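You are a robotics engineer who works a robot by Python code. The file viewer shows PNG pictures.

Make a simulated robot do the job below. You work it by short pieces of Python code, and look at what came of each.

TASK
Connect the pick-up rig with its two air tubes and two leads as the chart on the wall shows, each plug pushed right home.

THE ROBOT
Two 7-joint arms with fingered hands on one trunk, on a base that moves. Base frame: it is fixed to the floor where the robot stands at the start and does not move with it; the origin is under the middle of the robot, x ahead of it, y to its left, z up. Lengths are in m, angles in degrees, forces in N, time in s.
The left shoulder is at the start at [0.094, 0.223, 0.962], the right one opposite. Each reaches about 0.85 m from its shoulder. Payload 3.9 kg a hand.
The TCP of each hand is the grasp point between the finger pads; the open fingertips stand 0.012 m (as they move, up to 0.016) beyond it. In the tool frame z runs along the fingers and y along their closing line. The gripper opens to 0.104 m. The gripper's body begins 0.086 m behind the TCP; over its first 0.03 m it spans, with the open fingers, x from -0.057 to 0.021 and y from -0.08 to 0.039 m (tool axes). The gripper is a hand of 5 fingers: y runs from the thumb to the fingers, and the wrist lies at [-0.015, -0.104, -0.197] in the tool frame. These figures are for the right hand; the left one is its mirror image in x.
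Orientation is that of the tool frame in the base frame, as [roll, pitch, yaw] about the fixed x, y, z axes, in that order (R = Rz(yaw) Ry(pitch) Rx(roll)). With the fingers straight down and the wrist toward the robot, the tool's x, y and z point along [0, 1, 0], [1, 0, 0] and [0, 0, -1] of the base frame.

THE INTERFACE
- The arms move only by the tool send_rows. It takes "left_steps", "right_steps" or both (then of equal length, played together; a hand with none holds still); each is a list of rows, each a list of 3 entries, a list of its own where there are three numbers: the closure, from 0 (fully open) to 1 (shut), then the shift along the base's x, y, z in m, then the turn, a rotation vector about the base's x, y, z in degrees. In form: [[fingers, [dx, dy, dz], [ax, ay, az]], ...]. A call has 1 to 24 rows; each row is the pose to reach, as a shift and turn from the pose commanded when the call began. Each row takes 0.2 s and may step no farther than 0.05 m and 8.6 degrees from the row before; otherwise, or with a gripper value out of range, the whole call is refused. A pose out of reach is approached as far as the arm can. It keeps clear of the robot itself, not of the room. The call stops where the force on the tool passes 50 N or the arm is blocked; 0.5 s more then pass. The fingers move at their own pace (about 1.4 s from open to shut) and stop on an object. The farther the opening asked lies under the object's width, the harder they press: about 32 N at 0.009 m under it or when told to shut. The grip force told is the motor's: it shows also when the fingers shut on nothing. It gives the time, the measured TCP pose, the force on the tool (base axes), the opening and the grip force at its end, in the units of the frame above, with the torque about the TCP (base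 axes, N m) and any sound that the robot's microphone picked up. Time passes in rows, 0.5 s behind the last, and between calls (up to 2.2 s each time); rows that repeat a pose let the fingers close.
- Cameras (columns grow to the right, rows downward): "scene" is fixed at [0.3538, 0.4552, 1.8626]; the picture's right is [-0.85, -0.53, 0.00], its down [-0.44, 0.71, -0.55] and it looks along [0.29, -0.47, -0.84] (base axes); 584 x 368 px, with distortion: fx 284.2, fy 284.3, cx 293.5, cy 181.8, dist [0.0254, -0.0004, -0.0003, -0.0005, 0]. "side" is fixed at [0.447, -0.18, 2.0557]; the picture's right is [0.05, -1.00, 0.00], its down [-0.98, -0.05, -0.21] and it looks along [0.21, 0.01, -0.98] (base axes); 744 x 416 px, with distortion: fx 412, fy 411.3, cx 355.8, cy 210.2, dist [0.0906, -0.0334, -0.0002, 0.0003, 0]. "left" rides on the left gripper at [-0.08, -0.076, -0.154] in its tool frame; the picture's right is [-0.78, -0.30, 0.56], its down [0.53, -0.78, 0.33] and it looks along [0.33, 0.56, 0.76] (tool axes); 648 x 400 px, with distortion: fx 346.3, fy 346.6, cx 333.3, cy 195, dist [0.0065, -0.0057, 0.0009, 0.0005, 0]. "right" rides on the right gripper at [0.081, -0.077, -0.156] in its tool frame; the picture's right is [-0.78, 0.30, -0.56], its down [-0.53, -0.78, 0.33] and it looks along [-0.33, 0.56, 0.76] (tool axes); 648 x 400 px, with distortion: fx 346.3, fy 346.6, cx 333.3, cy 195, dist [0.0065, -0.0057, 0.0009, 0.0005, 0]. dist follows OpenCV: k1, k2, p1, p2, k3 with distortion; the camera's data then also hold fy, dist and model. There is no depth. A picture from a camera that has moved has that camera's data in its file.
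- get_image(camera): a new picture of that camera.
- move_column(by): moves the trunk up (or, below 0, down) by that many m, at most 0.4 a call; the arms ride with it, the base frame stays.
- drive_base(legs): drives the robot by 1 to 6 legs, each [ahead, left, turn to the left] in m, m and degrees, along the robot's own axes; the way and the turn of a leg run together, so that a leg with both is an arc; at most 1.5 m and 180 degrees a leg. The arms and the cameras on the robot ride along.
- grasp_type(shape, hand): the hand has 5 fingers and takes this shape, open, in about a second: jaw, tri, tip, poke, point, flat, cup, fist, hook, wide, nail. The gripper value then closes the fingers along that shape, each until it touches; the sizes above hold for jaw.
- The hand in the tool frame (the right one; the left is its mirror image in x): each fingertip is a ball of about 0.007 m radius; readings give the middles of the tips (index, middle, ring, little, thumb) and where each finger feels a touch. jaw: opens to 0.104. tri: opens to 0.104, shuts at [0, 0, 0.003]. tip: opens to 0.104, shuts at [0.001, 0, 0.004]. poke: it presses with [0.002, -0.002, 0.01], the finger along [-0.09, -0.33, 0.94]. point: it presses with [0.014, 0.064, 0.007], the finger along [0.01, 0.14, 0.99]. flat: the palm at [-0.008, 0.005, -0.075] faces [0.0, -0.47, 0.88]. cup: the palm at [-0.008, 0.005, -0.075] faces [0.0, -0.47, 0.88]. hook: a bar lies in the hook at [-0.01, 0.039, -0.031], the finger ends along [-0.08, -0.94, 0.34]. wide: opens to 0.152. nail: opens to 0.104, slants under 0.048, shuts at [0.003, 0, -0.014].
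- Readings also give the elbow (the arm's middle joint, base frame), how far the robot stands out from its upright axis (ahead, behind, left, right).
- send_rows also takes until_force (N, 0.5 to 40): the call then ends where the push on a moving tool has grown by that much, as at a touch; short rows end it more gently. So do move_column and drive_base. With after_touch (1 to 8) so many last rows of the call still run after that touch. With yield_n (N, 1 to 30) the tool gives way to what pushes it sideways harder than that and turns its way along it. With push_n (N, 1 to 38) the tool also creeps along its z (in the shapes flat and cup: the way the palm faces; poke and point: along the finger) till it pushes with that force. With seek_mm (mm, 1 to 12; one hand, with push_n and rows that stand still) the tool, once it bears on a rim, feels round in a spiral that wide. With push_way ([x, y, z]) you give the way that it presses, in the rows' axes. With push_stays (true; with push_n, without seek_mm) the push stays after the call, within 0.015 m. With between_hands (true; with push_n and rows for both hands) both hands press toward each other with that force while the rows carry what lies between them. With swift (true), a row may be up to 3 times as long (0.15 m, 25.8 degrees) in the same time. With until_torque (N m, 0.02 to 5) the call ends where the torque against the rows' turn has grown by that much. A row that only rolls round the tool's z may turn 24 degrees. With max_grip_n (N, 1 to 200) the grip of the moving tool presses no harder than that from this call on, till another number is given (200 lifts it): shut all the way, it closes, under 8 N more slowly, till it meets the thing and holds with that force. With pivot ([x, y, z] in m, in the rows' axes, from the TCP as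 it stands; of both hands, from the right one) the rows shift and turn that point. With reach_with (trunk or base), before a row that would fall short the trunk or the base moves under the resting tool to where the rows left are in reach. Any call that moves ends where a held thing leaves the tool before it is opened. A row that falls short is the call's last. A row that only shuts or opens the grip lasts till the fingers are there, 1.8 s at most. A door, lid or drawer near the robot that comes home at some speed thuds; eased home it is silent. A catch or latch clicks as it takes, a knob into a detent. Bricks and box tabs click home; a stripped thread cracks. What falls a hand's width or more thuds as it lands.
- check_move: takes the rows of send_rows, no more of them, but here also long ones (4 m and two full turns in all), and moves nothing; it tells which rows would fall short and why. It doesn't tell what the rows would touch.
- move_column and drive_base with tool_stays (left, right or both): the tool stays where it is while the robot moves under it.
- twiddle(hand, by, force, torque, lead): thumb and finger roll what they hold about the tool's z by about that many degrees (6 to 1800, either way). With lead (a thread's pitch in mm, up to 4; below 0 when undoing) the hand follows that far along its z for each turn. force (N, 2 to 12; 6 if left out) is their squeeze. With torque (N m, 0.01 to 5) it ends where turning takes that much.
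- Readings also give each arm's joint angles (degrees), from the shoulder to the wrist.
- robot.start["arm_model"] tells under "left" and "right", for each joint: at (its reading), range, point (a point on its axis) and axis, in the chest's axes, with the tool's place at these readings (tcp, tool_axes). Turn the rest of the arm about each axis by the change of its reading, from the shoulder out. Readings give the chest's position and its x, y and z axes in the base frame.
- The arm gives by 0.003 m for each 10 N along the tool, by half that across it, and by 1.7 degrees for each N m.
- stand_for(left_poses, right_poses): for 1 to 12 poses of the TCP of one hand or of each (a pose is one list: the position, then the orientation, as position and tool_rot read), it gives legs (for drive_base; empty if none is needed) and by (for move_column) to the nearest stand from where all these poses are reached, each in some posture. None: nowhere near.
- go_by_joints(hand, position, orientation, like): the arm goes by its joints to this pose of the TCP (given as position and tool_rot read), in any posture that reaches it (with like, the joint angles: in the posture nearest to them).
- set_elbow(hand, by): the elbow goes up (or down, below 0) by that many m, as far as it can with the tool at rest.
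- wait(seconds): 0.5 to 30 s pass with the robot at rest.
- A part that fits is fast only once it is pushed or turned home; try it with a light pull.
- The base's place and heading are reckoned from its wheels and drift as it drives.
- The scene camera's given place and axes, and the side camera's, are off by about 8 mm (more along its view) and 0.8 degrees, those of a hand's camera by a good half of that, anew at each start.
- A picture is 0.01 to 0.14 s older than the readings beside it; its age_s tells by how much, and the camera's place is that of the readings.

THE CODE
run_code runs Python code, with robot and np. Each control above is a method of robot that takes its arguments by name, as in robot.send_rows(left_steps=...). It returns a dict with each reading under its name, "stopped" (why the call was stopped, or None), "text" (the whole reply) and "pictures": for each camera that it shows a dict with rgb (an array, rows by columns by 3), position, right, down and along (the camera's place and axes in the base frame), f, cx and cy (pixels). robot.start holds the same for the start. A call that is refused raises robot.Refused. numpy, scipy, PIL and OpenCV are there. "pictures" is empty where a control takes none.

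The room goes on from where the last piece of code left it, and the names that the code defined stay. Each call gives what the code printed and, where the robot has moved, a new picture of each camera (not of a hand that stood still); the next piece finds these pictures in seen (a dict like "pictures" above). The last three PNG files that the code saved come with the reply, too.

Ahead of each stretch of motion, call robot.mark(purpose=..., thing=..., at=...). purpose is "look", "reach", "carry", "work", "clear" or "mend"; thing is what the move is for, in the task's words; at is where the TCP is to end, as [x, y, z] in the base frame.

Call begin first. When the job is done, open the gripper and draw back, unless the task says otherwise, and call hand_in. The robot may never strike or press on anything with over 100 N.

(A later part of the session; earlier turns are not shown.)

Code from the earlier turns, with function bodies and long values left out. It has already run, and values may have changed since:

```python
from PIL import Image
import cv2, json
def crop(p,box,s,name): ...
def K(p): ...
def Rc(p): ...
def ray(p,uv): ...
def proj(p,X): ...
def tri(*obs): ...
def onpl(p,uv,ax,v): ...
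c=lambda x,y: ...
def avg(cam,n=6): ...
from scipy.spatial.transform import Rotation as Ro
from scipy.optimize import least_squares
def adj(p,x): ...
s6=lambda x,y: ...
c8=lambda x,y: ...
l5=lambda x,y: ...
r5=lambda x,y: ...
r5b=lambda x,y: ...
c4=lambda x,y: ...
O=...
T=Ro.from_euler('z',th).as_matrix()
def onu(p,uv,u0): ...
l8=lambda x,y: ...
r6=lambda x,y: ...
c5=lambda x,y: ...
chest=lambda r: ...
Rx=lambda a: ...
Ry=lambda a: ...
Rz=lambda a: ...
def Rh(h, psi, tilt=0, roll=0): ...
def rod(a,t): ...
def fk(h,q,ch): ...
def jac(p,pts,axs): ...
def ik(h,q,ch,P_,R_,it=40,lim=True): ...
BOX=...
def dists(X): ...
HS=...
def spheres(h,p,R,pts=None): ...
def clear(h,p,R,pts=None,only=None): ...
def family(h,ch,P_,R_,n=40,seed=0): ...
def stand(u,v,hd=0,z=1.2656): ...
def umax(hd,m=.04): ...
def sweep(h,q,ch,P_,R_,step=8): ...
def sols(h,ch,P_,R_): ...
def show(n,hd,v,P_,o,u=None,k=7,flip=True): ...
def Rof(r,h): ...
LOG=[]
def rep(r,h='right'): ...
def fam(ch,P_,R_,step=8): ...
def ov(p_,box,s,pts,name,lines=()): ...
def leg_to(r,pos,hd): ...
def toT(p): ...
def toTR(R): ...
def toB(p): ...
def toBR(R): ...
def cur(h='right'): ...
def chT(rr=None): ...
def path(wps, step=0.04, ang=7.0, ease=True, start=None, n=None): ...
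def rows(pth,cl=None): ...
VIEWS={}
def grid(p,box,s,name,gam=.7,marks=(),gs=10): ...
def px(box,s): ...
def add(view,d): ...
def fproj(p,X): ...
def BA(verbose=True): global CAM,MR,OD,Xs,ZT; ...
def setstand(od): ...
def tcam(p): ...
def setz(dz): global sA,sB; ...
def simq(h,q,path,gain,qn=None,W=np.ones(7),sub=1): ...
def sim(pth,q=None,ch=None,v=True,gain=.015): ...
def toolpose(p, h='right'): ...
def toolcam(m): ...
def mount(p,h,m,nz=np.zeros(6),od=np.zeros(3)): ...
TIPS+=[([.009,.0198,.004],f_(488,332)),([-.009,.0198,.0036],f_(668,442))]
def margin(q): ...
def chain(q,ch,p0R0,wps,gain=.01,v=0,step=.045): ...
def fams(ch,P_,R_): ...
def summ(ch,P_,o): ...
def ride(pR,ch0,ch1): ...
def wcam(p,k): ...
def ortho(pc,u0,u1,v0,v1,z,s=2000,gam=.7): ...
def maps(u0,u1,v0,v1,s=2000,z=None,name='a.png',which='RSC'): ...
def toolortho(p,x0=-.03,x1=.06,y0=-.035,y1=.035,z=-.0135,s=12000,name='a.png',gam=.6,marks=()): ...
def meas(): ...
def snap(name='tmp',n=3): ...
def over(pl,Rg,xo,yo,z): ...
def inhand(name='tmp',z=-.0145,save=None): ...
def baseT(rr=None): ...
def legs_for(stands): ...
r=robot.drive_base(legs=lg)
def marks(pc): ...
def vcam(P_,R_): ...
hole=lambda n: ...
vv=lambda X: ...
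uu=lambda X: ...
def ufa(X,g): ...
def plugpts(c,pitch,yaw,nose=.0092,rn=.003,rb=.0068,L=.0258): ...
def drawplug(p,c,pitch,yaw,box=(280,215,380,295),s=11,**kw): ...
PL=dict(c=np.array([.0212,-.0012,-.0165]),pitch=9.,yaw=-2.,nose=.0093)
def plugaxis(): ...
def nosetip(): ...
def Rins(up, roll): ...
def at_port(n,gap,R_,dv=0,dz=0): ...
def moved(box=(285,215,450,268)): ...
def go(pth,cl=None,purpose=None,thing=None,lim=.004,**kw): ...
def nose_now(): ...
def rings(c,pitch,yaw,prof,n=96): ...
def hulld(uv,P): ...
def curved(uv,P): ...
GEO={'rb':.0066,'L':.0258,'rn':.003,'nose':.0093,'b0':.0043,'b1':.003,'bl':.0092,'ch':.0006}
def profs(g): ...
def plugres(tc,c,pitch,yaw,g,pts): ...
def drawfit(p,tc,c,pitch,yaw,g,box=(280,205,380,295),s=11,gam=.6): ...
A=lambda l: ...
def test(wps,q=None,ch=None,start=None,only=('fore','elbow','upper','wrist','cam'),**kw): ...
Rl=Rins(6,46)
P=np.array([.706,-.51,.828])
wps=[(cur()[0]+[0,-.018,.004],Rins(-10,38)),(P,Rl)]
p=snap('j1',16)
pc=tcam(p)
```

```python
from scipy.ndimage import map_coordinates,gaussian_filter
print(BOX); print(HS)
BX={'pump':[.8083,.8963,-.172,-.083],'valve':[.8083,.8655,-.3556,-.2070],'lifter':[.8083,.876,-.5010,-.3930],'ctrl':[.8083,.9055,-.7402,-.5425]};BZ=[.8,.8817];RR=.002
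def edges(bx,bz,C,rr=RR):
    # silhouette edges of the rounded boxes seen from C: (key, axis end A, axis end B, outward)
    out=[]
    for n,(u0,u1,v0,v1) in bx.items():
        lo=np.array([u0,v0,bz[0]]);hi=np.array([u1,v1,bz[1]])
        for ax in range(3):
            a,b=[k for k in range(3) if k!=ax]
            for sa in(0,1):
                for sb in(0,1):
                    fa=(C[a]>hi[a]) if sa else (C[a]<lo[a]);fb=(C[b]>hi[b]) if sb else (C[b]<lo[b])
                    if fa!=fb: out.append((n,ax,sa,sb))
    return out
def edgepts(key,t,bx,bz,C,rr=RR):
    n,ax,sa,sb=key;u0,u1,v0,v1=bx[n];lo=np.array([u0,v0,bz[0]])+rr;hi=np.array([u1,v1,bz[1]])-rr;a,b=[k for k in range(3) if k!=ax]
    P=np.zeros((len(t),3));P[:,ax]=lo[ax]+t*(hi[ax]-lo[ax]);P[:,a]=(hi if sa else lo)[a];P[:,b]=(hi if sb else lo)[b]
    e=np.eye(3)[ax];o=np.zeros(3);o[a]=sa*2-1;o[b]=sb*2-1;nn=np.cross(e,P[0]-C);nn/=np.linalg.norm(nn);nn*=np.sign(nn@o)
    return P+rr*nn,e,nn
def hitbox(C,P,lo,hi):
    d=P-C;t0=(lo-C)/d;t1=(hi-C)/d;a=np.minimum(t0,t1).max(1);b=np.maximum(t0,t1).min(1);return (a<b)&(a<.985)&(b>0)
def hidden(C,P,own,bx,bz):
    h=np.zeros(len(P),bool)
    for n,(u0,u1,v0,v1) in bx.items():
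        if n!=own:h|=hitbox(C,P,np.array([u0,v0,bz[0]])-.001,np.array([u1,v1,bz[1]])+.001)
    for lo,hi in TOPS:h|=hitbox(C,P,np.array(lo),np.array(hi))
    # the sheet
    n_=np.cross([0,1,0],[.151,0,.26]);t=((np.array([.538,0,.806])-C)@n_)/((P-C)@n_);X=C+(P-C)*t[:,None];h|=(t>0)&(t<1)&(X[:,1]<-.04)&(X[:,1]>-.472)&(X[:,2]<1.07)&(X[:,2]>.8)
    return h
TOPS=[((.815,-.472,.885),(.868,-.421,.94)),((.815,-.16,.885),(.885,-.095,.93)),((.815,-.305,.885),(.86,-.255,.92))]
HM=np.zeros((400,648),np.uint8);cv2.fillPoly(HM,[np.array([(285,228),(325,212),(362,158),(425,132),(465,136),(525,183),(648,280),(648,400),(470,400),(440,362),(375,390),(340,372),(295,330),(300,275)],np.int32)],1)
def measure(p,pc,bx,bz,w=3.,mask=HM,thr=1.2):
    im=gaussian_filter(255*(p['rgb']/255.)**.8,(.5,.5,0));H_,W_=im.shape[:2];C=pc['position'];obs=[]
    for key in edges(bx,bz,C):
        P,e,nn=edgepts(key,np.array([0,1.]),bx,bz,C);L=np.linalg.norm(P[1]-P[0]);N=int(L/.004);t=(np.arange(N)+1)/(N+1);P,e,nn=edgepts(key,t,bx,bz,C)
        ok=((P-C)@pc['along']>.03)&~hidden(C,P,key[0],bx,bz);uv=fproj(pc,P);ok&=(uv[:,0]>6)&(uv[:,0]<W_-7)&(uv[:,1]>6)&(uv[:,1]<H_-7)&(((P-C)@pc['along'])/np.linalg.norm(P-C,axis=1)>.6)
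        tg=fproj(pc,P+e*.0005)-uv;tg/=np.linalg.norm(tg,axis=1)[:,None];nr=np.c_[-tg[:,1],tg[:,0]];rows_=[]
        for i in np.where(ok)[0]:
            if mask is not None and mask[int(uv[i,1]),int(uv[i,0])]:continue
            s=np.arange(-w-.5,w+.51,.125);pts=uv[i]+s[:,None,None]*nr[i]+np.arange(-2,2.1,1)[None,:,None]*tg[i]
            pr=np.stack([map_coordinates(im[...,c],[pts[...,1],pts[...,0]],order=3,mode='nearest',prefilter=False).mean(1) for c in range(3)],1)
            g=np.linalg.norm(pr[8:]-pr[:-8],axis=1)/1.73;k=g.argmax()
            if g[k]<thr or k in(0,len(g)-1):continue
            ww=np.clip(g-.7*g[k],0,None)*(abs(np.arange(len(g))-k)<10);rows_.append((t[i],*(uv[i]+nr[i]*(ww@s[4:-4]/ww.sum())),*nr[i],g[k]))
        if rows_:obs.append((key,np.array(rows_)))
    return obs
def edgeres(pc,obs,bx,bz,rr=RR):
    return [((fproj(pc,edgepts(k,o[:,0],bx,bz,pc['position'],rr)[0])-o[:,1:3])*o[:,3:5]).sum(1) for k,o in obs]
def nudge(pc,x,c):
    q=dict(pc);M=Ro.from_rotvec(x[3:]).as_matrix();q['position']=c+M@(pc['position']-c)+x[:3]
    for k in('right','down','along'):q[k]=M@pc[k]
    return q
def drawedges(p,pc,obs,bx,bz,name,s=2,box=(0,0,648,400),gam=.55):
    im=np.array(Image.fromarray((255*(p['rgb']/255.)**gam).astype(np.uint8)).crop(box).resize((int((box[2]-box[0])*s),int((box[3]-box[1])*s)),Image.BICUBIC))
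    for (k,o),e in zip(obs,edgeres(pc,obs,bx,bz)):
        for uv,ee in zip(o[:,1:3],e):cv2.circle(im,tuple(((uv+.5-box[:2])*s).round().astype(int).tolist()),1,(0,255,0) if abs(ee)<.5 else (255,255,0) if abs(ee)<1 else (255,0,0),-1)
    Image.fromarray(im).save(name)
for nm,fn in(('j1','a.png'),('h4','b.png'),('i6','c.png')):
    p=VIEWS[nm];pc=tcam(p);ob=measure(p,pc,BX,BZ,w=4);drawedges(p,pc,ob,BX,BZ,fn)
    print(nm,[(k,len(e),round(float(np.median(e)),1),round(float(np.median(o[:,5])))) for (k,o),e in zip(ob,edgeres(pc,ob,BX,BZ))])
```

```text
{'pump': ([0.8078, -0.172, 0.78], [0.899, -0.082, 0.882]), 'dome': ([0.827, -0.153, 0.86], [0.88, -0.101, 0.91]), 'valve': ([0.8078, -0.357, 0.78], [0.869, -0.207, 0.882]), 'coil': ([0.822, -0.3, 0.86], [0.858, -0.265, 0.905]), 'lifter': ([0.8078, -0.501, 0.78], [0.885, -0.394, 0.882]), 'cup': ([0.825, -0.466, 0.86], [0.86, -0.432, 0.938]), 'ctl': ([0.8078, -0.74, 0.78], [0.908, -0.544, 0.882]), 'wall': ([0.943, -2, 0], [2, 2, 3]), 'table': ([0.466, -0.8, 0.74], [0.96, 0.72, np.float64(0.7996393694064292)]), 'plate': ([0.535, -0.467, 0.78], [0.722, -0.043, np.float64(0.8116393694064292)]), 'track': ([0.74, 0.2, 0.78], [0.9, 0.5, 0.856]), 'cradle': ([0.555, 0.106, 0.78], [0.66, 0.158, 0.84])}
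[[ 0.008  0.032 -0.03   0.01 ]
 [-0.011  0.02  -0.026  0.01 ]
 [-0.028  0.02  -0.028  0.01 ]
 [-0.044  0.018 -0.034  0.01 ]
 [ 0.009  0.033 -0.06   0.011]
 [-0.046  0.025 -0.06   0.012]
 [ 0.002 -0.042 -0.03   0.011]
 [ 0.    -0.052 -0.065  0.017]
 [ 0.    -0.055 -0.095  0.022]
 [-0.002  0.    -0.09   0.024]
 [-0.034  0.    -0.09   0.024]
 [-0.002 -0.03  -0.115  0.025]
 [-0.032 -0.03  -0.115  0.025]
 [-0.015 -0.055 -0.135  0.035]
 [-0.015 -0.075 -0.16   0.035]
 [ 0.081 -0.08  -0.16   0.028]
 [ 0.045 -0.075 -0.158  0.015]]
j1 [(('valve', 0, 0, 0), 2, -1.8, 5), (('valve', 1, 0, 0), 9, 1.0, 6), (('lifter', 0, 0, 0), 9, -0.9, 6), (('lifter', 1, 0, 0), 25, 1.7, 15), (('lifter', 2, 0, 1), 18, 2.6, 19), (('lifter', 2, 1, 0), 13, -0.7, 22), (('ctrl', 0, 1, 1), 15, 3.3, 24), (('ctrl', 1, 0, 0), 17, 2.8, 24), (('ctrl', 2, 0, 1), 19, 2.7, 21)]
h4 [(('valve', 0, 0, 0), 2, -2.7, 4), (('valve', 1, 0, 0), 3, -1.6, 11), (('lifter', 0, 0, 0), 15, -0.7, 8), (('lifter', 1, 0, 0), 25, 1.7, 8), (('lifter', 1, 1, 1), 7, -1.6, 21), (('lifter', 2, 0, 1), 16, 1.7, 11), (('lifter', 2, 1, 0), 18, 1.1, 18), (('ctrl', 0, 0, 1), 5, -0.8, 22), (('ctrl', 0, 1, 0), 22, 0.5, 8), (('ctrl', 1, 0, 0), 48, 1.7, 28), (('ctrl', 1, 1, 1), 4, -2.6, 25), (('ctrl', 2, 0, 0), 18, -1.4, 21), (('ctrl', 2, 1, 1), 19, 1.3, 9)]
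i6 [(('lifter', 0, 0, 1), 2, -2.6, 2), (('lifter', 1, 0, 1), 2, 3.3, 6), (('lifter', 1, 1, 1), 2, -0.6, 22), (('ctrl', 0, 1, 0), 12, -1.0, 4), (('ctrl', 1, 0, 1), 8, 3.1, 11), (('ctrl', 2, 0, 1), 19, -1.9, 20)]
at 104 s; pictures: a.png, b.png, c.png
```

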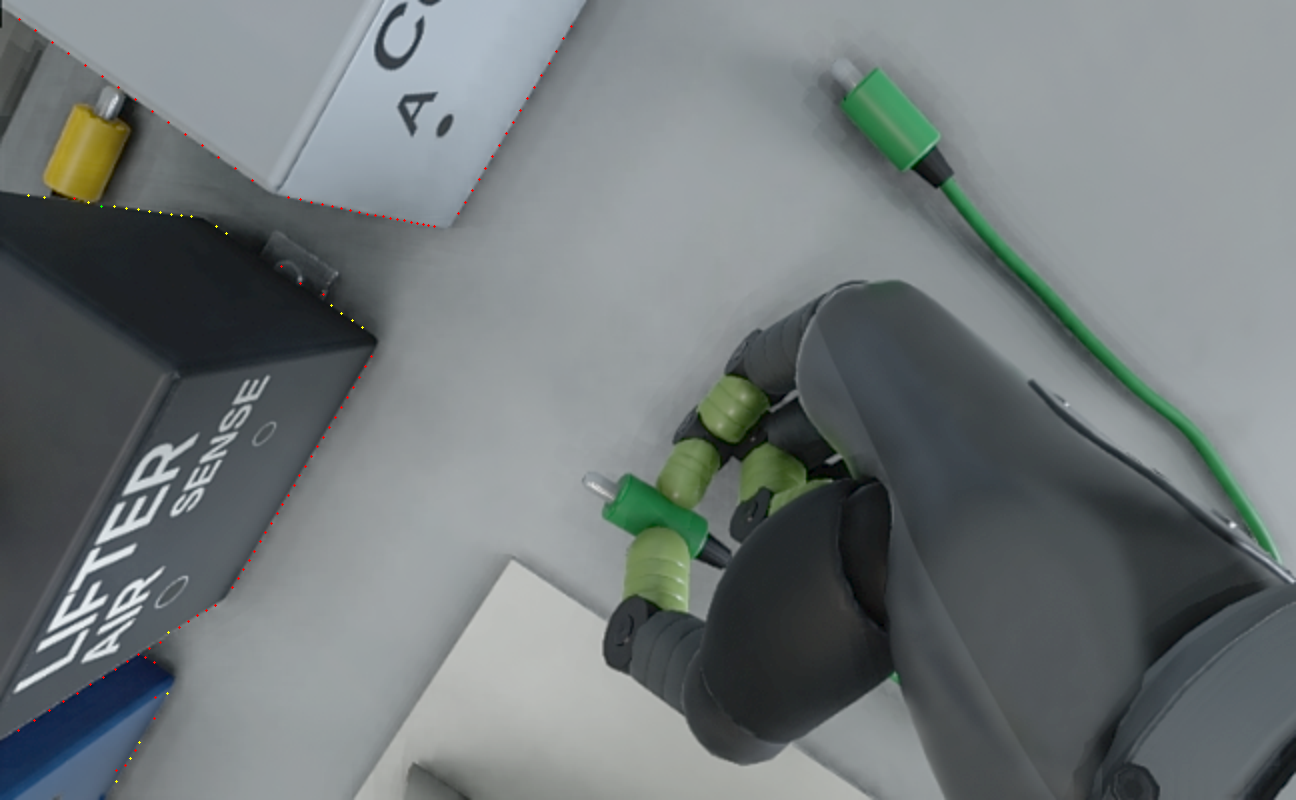

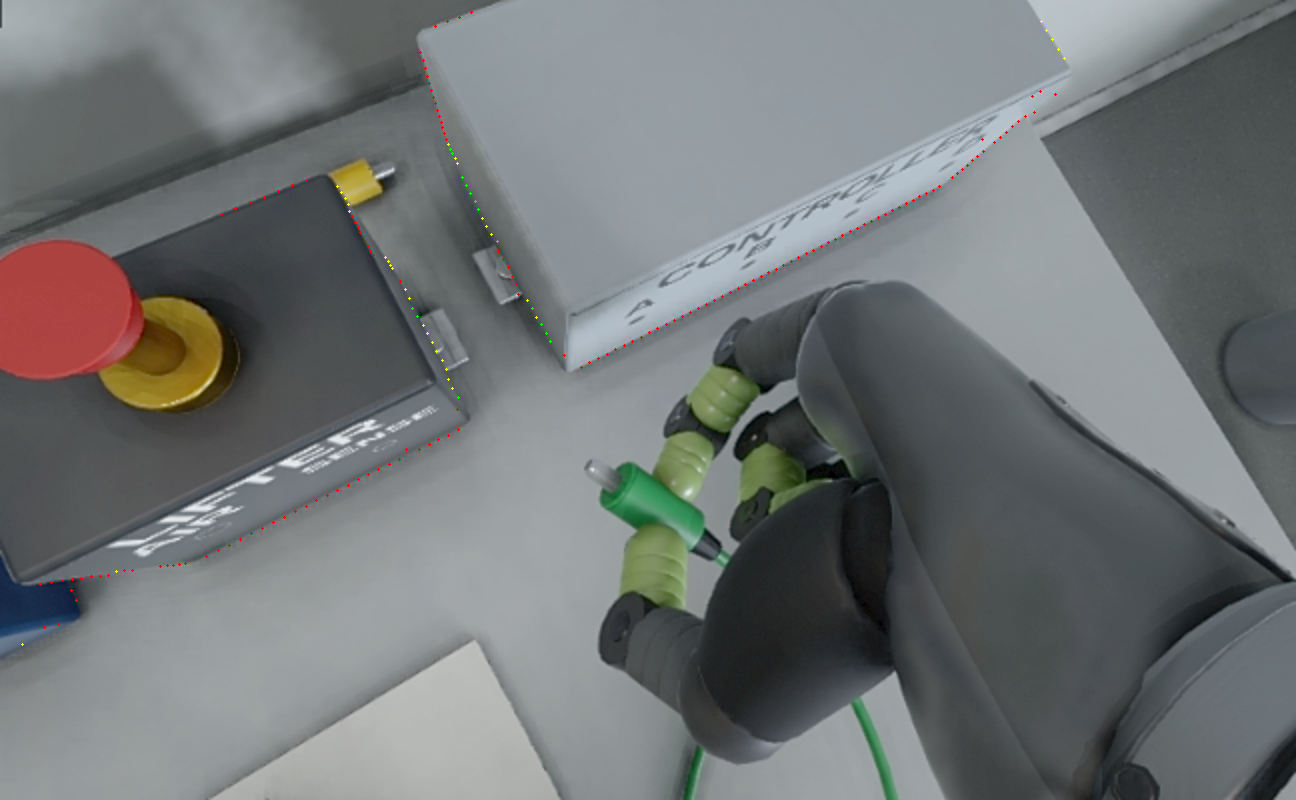

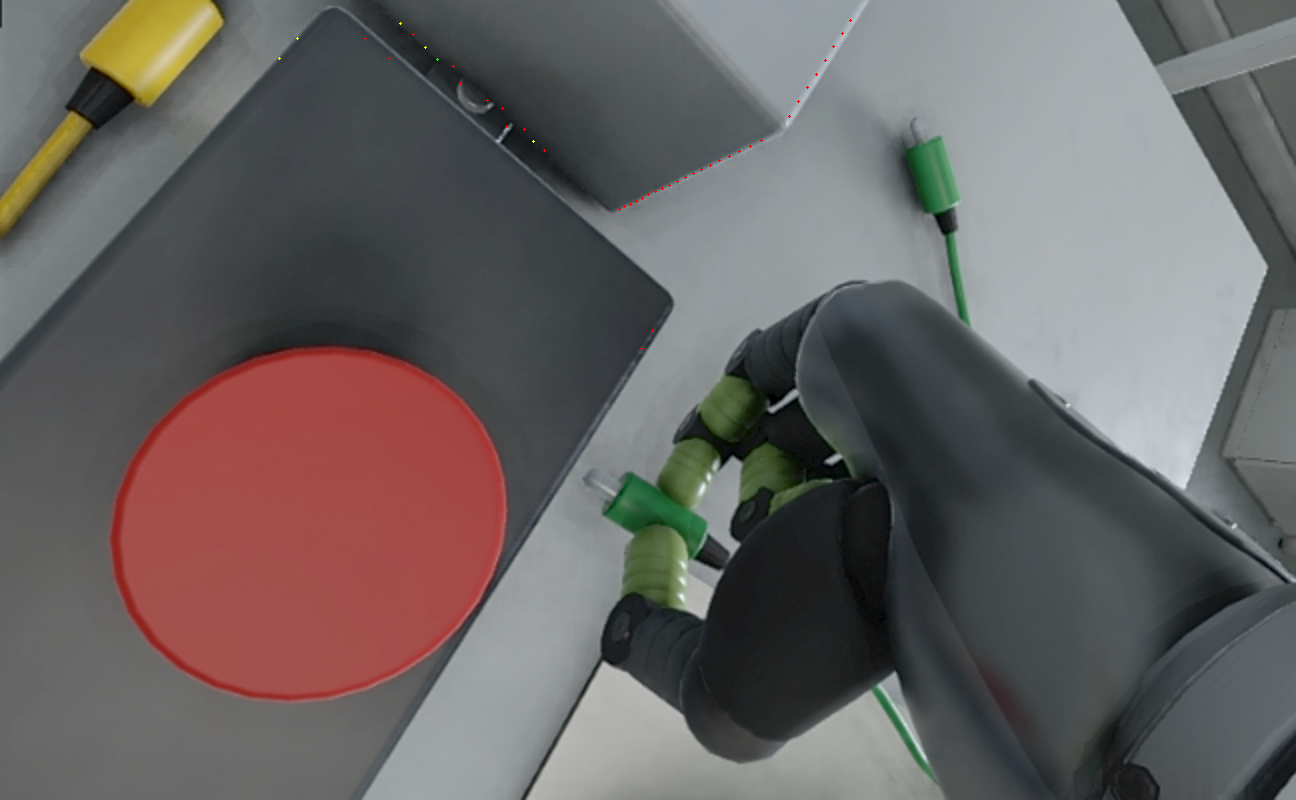

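```python
f1=px((70,155,200,250),9);f2=px((125,35,245,125),9);f3=px((50,265,140,350),11)
PO={'j1':{'LS':f1(558.5,557.5),'A':f2(877,250.5),'LA':f3(393,341)},'h4':{n:O[n]['h4'] for n in('LS','LA','A','B','Cc','D')}}
EV={k:2 for k in('h2','h4','i1','i2','i3','i4','i6','j1')}
PVn=dict(LA=-.4185,LS=-.4748,A=-.5697,B=-.6172,Cc=-.665,D=-.7125)
MR0=MR.copy();ST={'m':np.zeros(6),'yaw':0.,'bx':{k:list(v) for k,v in BX.items()},'bz':list(BZ),'rr':.002,'zp':.837,'pv':dict(PVn),'nz':{},'od':{}}
def rawtool(p):
    if 'tp' not in p:p['tp']=toolpose(p)
    return p['tp']
def vtool(k,st,nz=None):
    tp,Rt=rawtool(VIEWS[k]);nz=st['nz'].get(k,np.zeros(6)) if nz is None else nz;od=st['od'].get(EV[k],np.r_[0,-.0022,0]);Z=Rz(np.degrees(od[2]));c0=np.array([.8,-.4,0])
    return Z@(T.T@tp-c0)+c0+np.r_[od[:2],0]+nz[:3],Ro.from_rotvec(nz[3:]).as_matrix()@Z@T.T@Rt
def vc_(k,st,nz=None):
    P_,R_=vtool(k,st,nz);q=toolcam(MR0+st['m']);q['position']=P_+R_@q['position']
    for a in('right','down','along'):q[a]=R_@q[a]
    return q
def pack(st):
    return np.r_[st['m'],st['bx']['lifter'][0],np.ravel([st['bx'][b][1:] for b in BX]),st['bz'],st['rr'],st['zp'],[st['pv'][n] for n in st['pv']],np.ravel([st['od'].get(i,[0,-.0022,0]) for i in sorted(set(EV.values()))]),np.ravel([st['nz'].get(k,np.zeros(6)) for k in EV])]
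def unpack(x):
    st={'m':x[:6],'bx':{b:[x[6],*x[7+3*i:10+3*i]] for i,b in enumerate(BX)},'bz':x[19:21],'rr':x[21],'zp':x[22]};i=23;st['pv']={n:x[i+j] for j,n in enumerate(ST['pv'])};i+=len(ST['pv'])
    st['od']={}
    for s in sorted(set(EV.values())):st['od'][s]=x[i:i+3];i+=3
    st['nz']={k:x[i+6*j:i+6*j+6] for j,k in enumerate(EV)};return st
EXT=[]
def efit(ws=(7,3,2),v=True):
    global ST,EOB
    for w in ws:
        EOB={k:measure(VIEWS[k],vc_(k,ST),ST['bx'],ST['bz'],w=w,thr=3) for k in EV}
        def res(x,parts=False):
            st=unpack(x);o=[st['m']/np.r_[[.0012]*3,[.004]*3],(np.ravel([st['bx'][b][1:] for b in BX])-np.ravel([BX[b][1:] for b in BX]))/.002,[(st['bz'][0]-.8)/.001,(st['rr']-.002)/.001]]
            o+=[(st['od'][s]-[0,-.0022,0])/([1e-5,1e-5,.01] if s==2 else .02) for s in st['od']];o.append([(st['pv'][n]-PVn[n])/.005 for n in st['pv']])
            for k in EV:
                pc=vc_(k,st);o.append(st['nz'][k]/np.r_[[.0006]*3,[.002]*3])
                o+=[e/.35/np.sqrt(max(1,len(e)/4)) for e in edgeres(pc,EOB[k],st['bx'],st['bz'],st['rr'])]
                for n,uv in PO.get(k,{}).items():o.append((fproj(pc,[st['bx']['lifter'][0]-.0002,st['pv'][n],st['zp']])[0]-uv)/(.3 if k!='h4' else .5))
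            o.append(((fproj(toolcam(MR0+st['m']),np.array([t[0] for t in TIPS]))-[t[1] for t in TIPS])/1.2).ravel());o.append([f(st) for f in EXT])
            return np.concatenate(o)
        sol=least_squares(res,pack(ST),loss='cauchy',x_scale=.001,max_nfev=12);ST=unpack(sol.x)
    sd=unpack(np.sqrt(np.diag(np.linalg.inv(sol.jac.T@sol.jac))))
    if v:
        print('m',ST['m'].round(4),sd['m'].round(4));print('bx',{b:np.round(ST['bx'][b],4).tolist() for b in BX},'bz',ST['bz'].round(4),sd['bz'].round(4),'rr',ST['rr'].round(4),'zp',ST['zp'].round(4),sd['zp'].round(4));print({n:round(float(x),4) for n,x in ST['pv'].items()},ST['od'])
        for k in EV:
            pc=vc_(k,ST);print(k,ST['nz'][k].round(4),[(kk[0][0]+'%d%d%d'%kk[1:],len(e),round(float(np.median(e)),1)) for (kk,o),e in zip(EOB[k],edgeres(pc,EOB[k],ST['bx'],ST['bz'],ST['rr'])) if len(e)>4],{n:(fproj(pc,[ST['bx']['lifter'][0]-.0002,ST['pv'][n],ST['zp']])[0]-uv).round(1).tolist() for n,uv in PO.get(k,{}).items()})
import time;t0=time.time();efit();print(time.time()-t0)
for nm,fn in(('j1','a.png'),('i1','b.png'),('i6','c.png')):drawedges(VIEWS[nm],vc_(nm,ST),EOB[nm],ST['bx'],ST['bz'],fn)
```

```text
m [-0.0001  0.0008  0.      0.0032 -0.0006  0.0002] [0.0005 0.0005 0.0007 0.0012 0.0018 0.0026]
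bx {'pump': [0.8074, 0.8933, -0.1714, -0.083], 'valve': [0.8074, 0.8643, -0.3572, -0.2076], 'lifter': [0.8074, 0.8757, -0.5016, -0.3927], 'ctrl': [0.8074, 0.9057, -0.7374, -0.542]} bz [0.8    0.8843] [0.0007 0.0006] rr 0.0021 zp 0.8387 0.0008
{'LA': -0.4188, 'LS': -0.4751, 'A': -0.5692, 'B': -0.6169, 'Cc': -0.6644, 'D': -0.7116} {2: array([-0.    , -0.0022,  0.0026])}
h2 [ 0.0004 -0.0003  0.0011 -0.0006  0.0018  0.0032] [('p100', 7, 0.7), ('p111', 10, 0.1), ('p210', 20, -0.2), ('v000', 10, -0.1), ('v011', 13, -0.0), ('v100', 36, -1.2), ('v111', 21, -0.3), ('v201', 16, 0.3), ('v210', 20, 0.2), ('l000', 12, -0.1), ('l011', 15, -0.4), ('l100', 11, -1.4), ('l111', 10, 0.1), ('l201', 20, -0.2), ('l210', 20, 0.3), ('c011', 23, -0.2), ('c111', 30, -0.1), ('c201', 9, 0.7)] {}
h4 [-0.0001 -0.0001  0.0003  0.0007 -0.0009 -0.0013] [('l000', 16, -0.1), ('l100', 26, 0.3), ('l111', 7, -0.1), ('l201', 18, -0.1), ('l210', 18, -0.2), ('c001', 6, 0.0), ('c010', 21, -0.5), ('c100', 47, -0.1), ('c200', 20, 0.1), ('c211', 20, 0.6)] {'LS': [0.0, -0.5], 'LA': [-0.6, 0.0], 'A': [-0.6, -0.2], 'B': [-0.0, -0.1], 'Cc': [0.0, -0.1], 'D': [0.0, -0.1]}
i1 [-0.0005 -0.0003 -0.0001 -0.0004  0.0006  0.0001] [('l001', 16, -0.0), ('l111', 20, 0.1), ('c010', 12, 0.3), ('c101', 12, 0.0), ('c201', 20, 0.2)] {}
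i2 [0.0001 0.0001 0.     0.0005 0.0004 0.0005] [('l001', 13, -0.1), ('l111', 22, 0.1), ('c010', 10, 0.1), ('c101', 14, 0.0), ('c201', 20, 0.1)] {}
i3 [-0.0003  0.0005  0.0002  0.0002 -0.0031 -0.0008] [('l001', 13, -0.1), ('l110', 26, 0.3), ('l210', 20, 0.1), ('l211', 14, -0.2), ('c010', 8, 0.4), ('c101', 9, 0.1), ('c201', 20, 0.1)] {}
i4 [ 0.0001 -0.0002 -0.0005  0.0008 -0.0017 -0.0004] [('l001', 12, 0.1), ('l110', 26, 0.3), ('l210', 20, 0.2), ('l211', 14, -0.1), ('c010', 12, -0.1), ('c101', 13, 0.0), ('c201', 20, -0.0)] {}
i6 [-0.0001  0.0007 -0.0001 -0.0002  0.0015 -0.0007] [('l001', 16, 0.2), ('c010', 7, 0.3), ('c101', 8, 0.1), ('c201', 20, 0.4)] {}
j1 [ 0.0005 -0.0001 -0.0003 -0.0003  0.0013  0.0007] [('v100', 11, 0.1), ('l000', 10, 0.0), ('l100', 26, -0.1), ('l201', 18, 0.3), ('l210', 14, -0.0), ('c011', 14, -0.1), ('c100', 17, -0.0), ('c201', 20, 0.1)] {'LS': [0.6, -0.8], 'A': [-0.1, -0.0], 'LA': [0.2, 0.1]}
37.662245988845825
at 104 s; pictures: a.png, b.png, c.png
```

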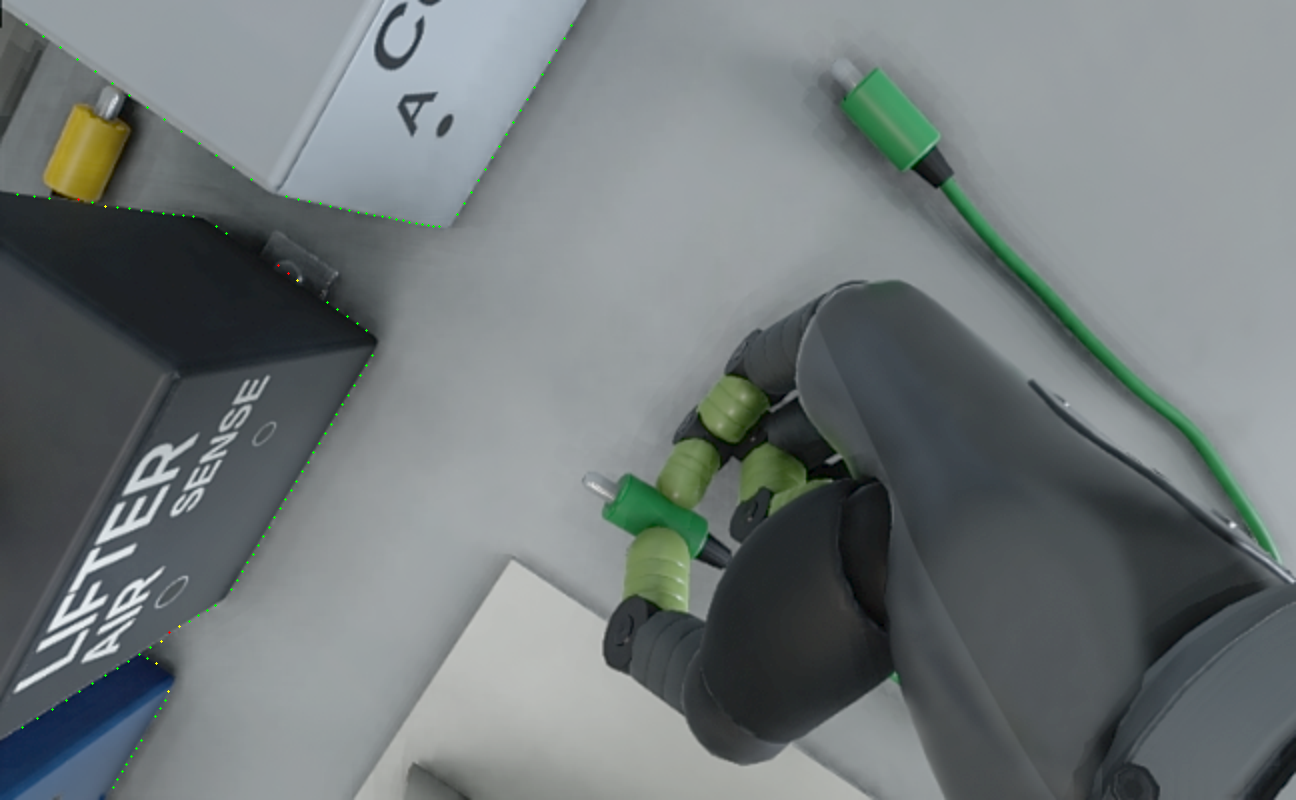

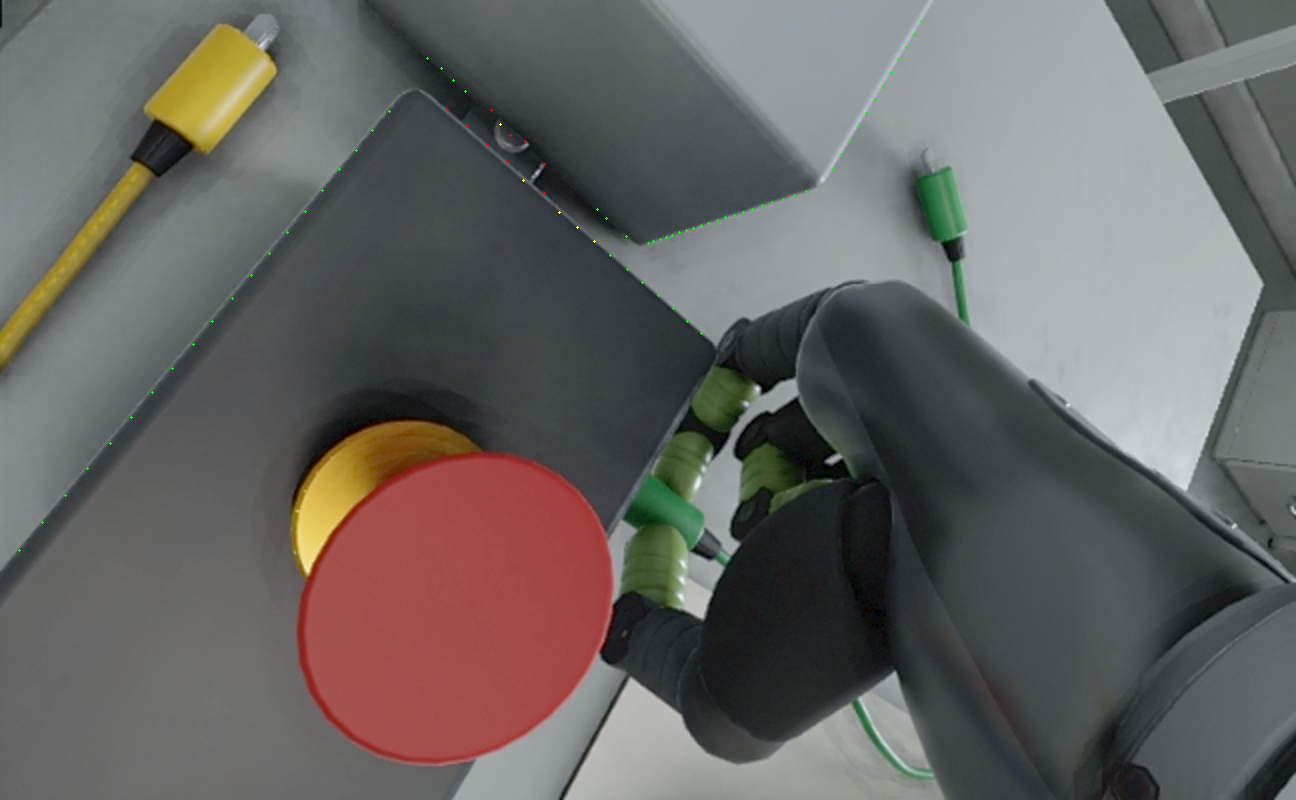

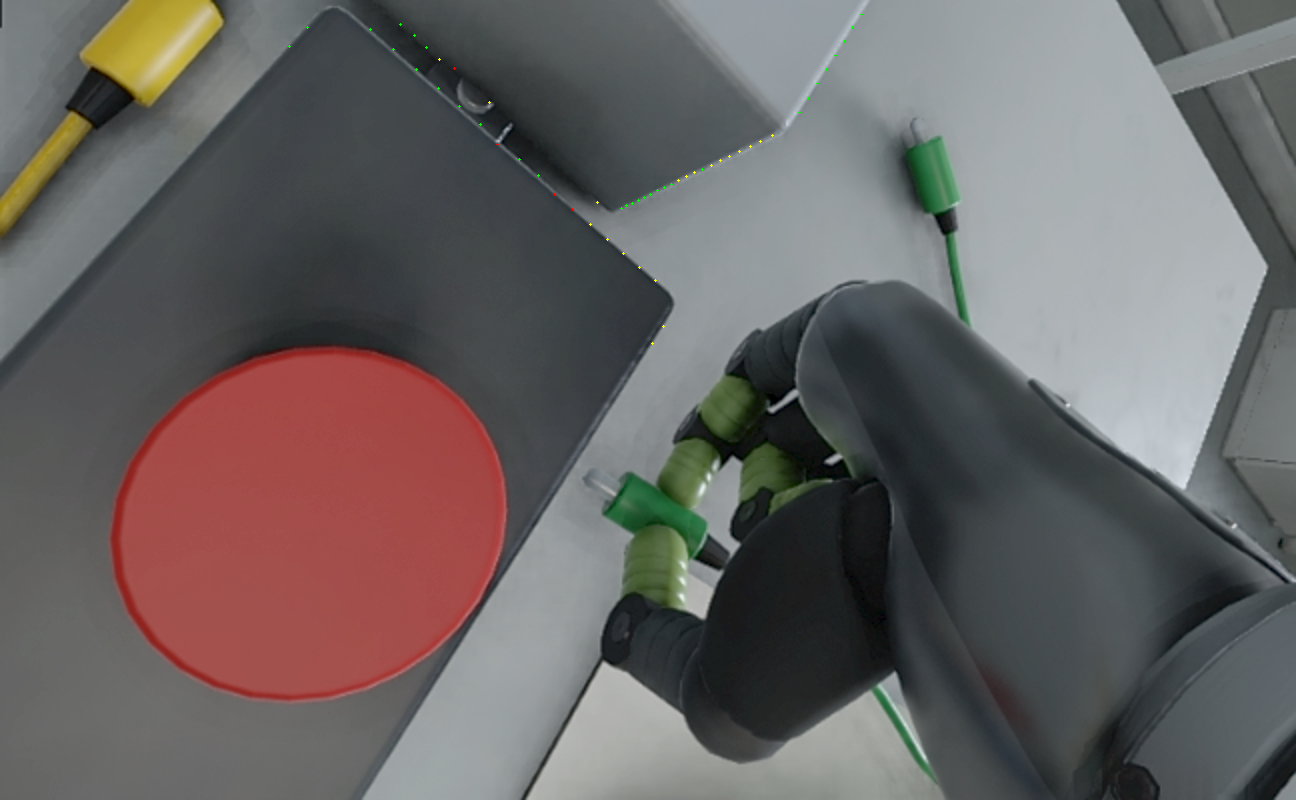

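```python
for k,fn in(('i2','a.png'),('i3','b.png'),('i4','c.png')):
    p=VIEWS[k];pc=vc_(k,ST);h=np.array([ST['bx']['lifter'][0],-.4748,ST['zp']]);bx_=(285,205,385,295);s=11
    im=drawfit(p,pc,h-[.0086,0,0],0,0,GEO,box=bx_);Image.fromarray(im).save(fn)
    P_,R_=vtool(k,ST);print(k,P_.round(4),'pinch',(P_+R_@[.003,-.0012,-.0135]).round(4),p['r']['right_force'],p['r']['right_ft_torque'],p['r']['right_touch'],p['r']['time'])
for L_ in LOG[-8:]:print(L_['time'],L_['stopped'],toT(L_['right_position']).round(4),L_['right_force'],[x for x in L_['text'].split('\n') if not x.startswith(('left','right','trunk','robot','stands','chest','time'))])
```

```text
i2 [ 0.7754 -0.4716  0.8212] pinch [ 0.7798 -0.4753  0.8338] [-1.6, 0.0, -0.2] [-0.01, 0.01, 0.02] [[0.0047, 0.0057, -0.0132], None, None, None, [0.0054, -0.0069, -0.0142]] 81.3
i3 [ 0.7771 -0.4703  0.8238] pinch [ 0.7815 -0.474   0.8364] [-3.5, -1.5, -1.7] [0.03, -0.02, -0.02] [[0.0043, 0.006, -0.0123], None, None, None, [0.0025, -0.0076, -0.0133]] 83.0
i4 [ 0.7782 -0.4696  0.8183] pinch [ 0.7826 -0.4734  0.8309] [-5.4, -1.5, 0.0] [0.0, 0.0, -0.07] [[0.0052, 0.005, -0.0104], None, None, None, [0.0041, -0.0073, -0.0121]] 99.8
70.6 None [ 0.7737 -0.6294  1.2512] [-0.7, 0.4, 0.0] []
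76.3 None [ 0.7436 -0.5335  0.8815] [0.0, -0.2, 0.4] []
78.9 None [ 0.7661 -0.4692  0.8253] [-0.6, 0.2, -0.2] []
81.3 stopped in row 9 (right hand): the force on the tool changed by as much as was asked; the commanded pose now lies on the row's line, as far along as the tool got [ 0.7747 -0.4715  0.8214] [-1.6, 0.0, -0.2] ["stopped in row 9 (right hand): the force on the tool changed by as much as was asked; the commanded pose now lies on the row's line, as far along as the tool got"]
83.0 None [ 0.7768 -0.4705  0.8241] [-3.5, -1.5, -1.7] []
99.8 None [ 0.7772 -0.4689  0.819 ] [-5.4, -1.5, 0.0] ['the right tool went since the first touch: [0.0008, 0.0011, -0.0052]']
101.8 None [ 0.7523 -0.4695  0.8226] [-1.3, 0.0, 1.0] []
103.9 None [ 0.7056 -0.5079  0.8275] [0.2, -0.1, -0.1] []
at 104 s; pictures: a.png, b.png, c.png
```

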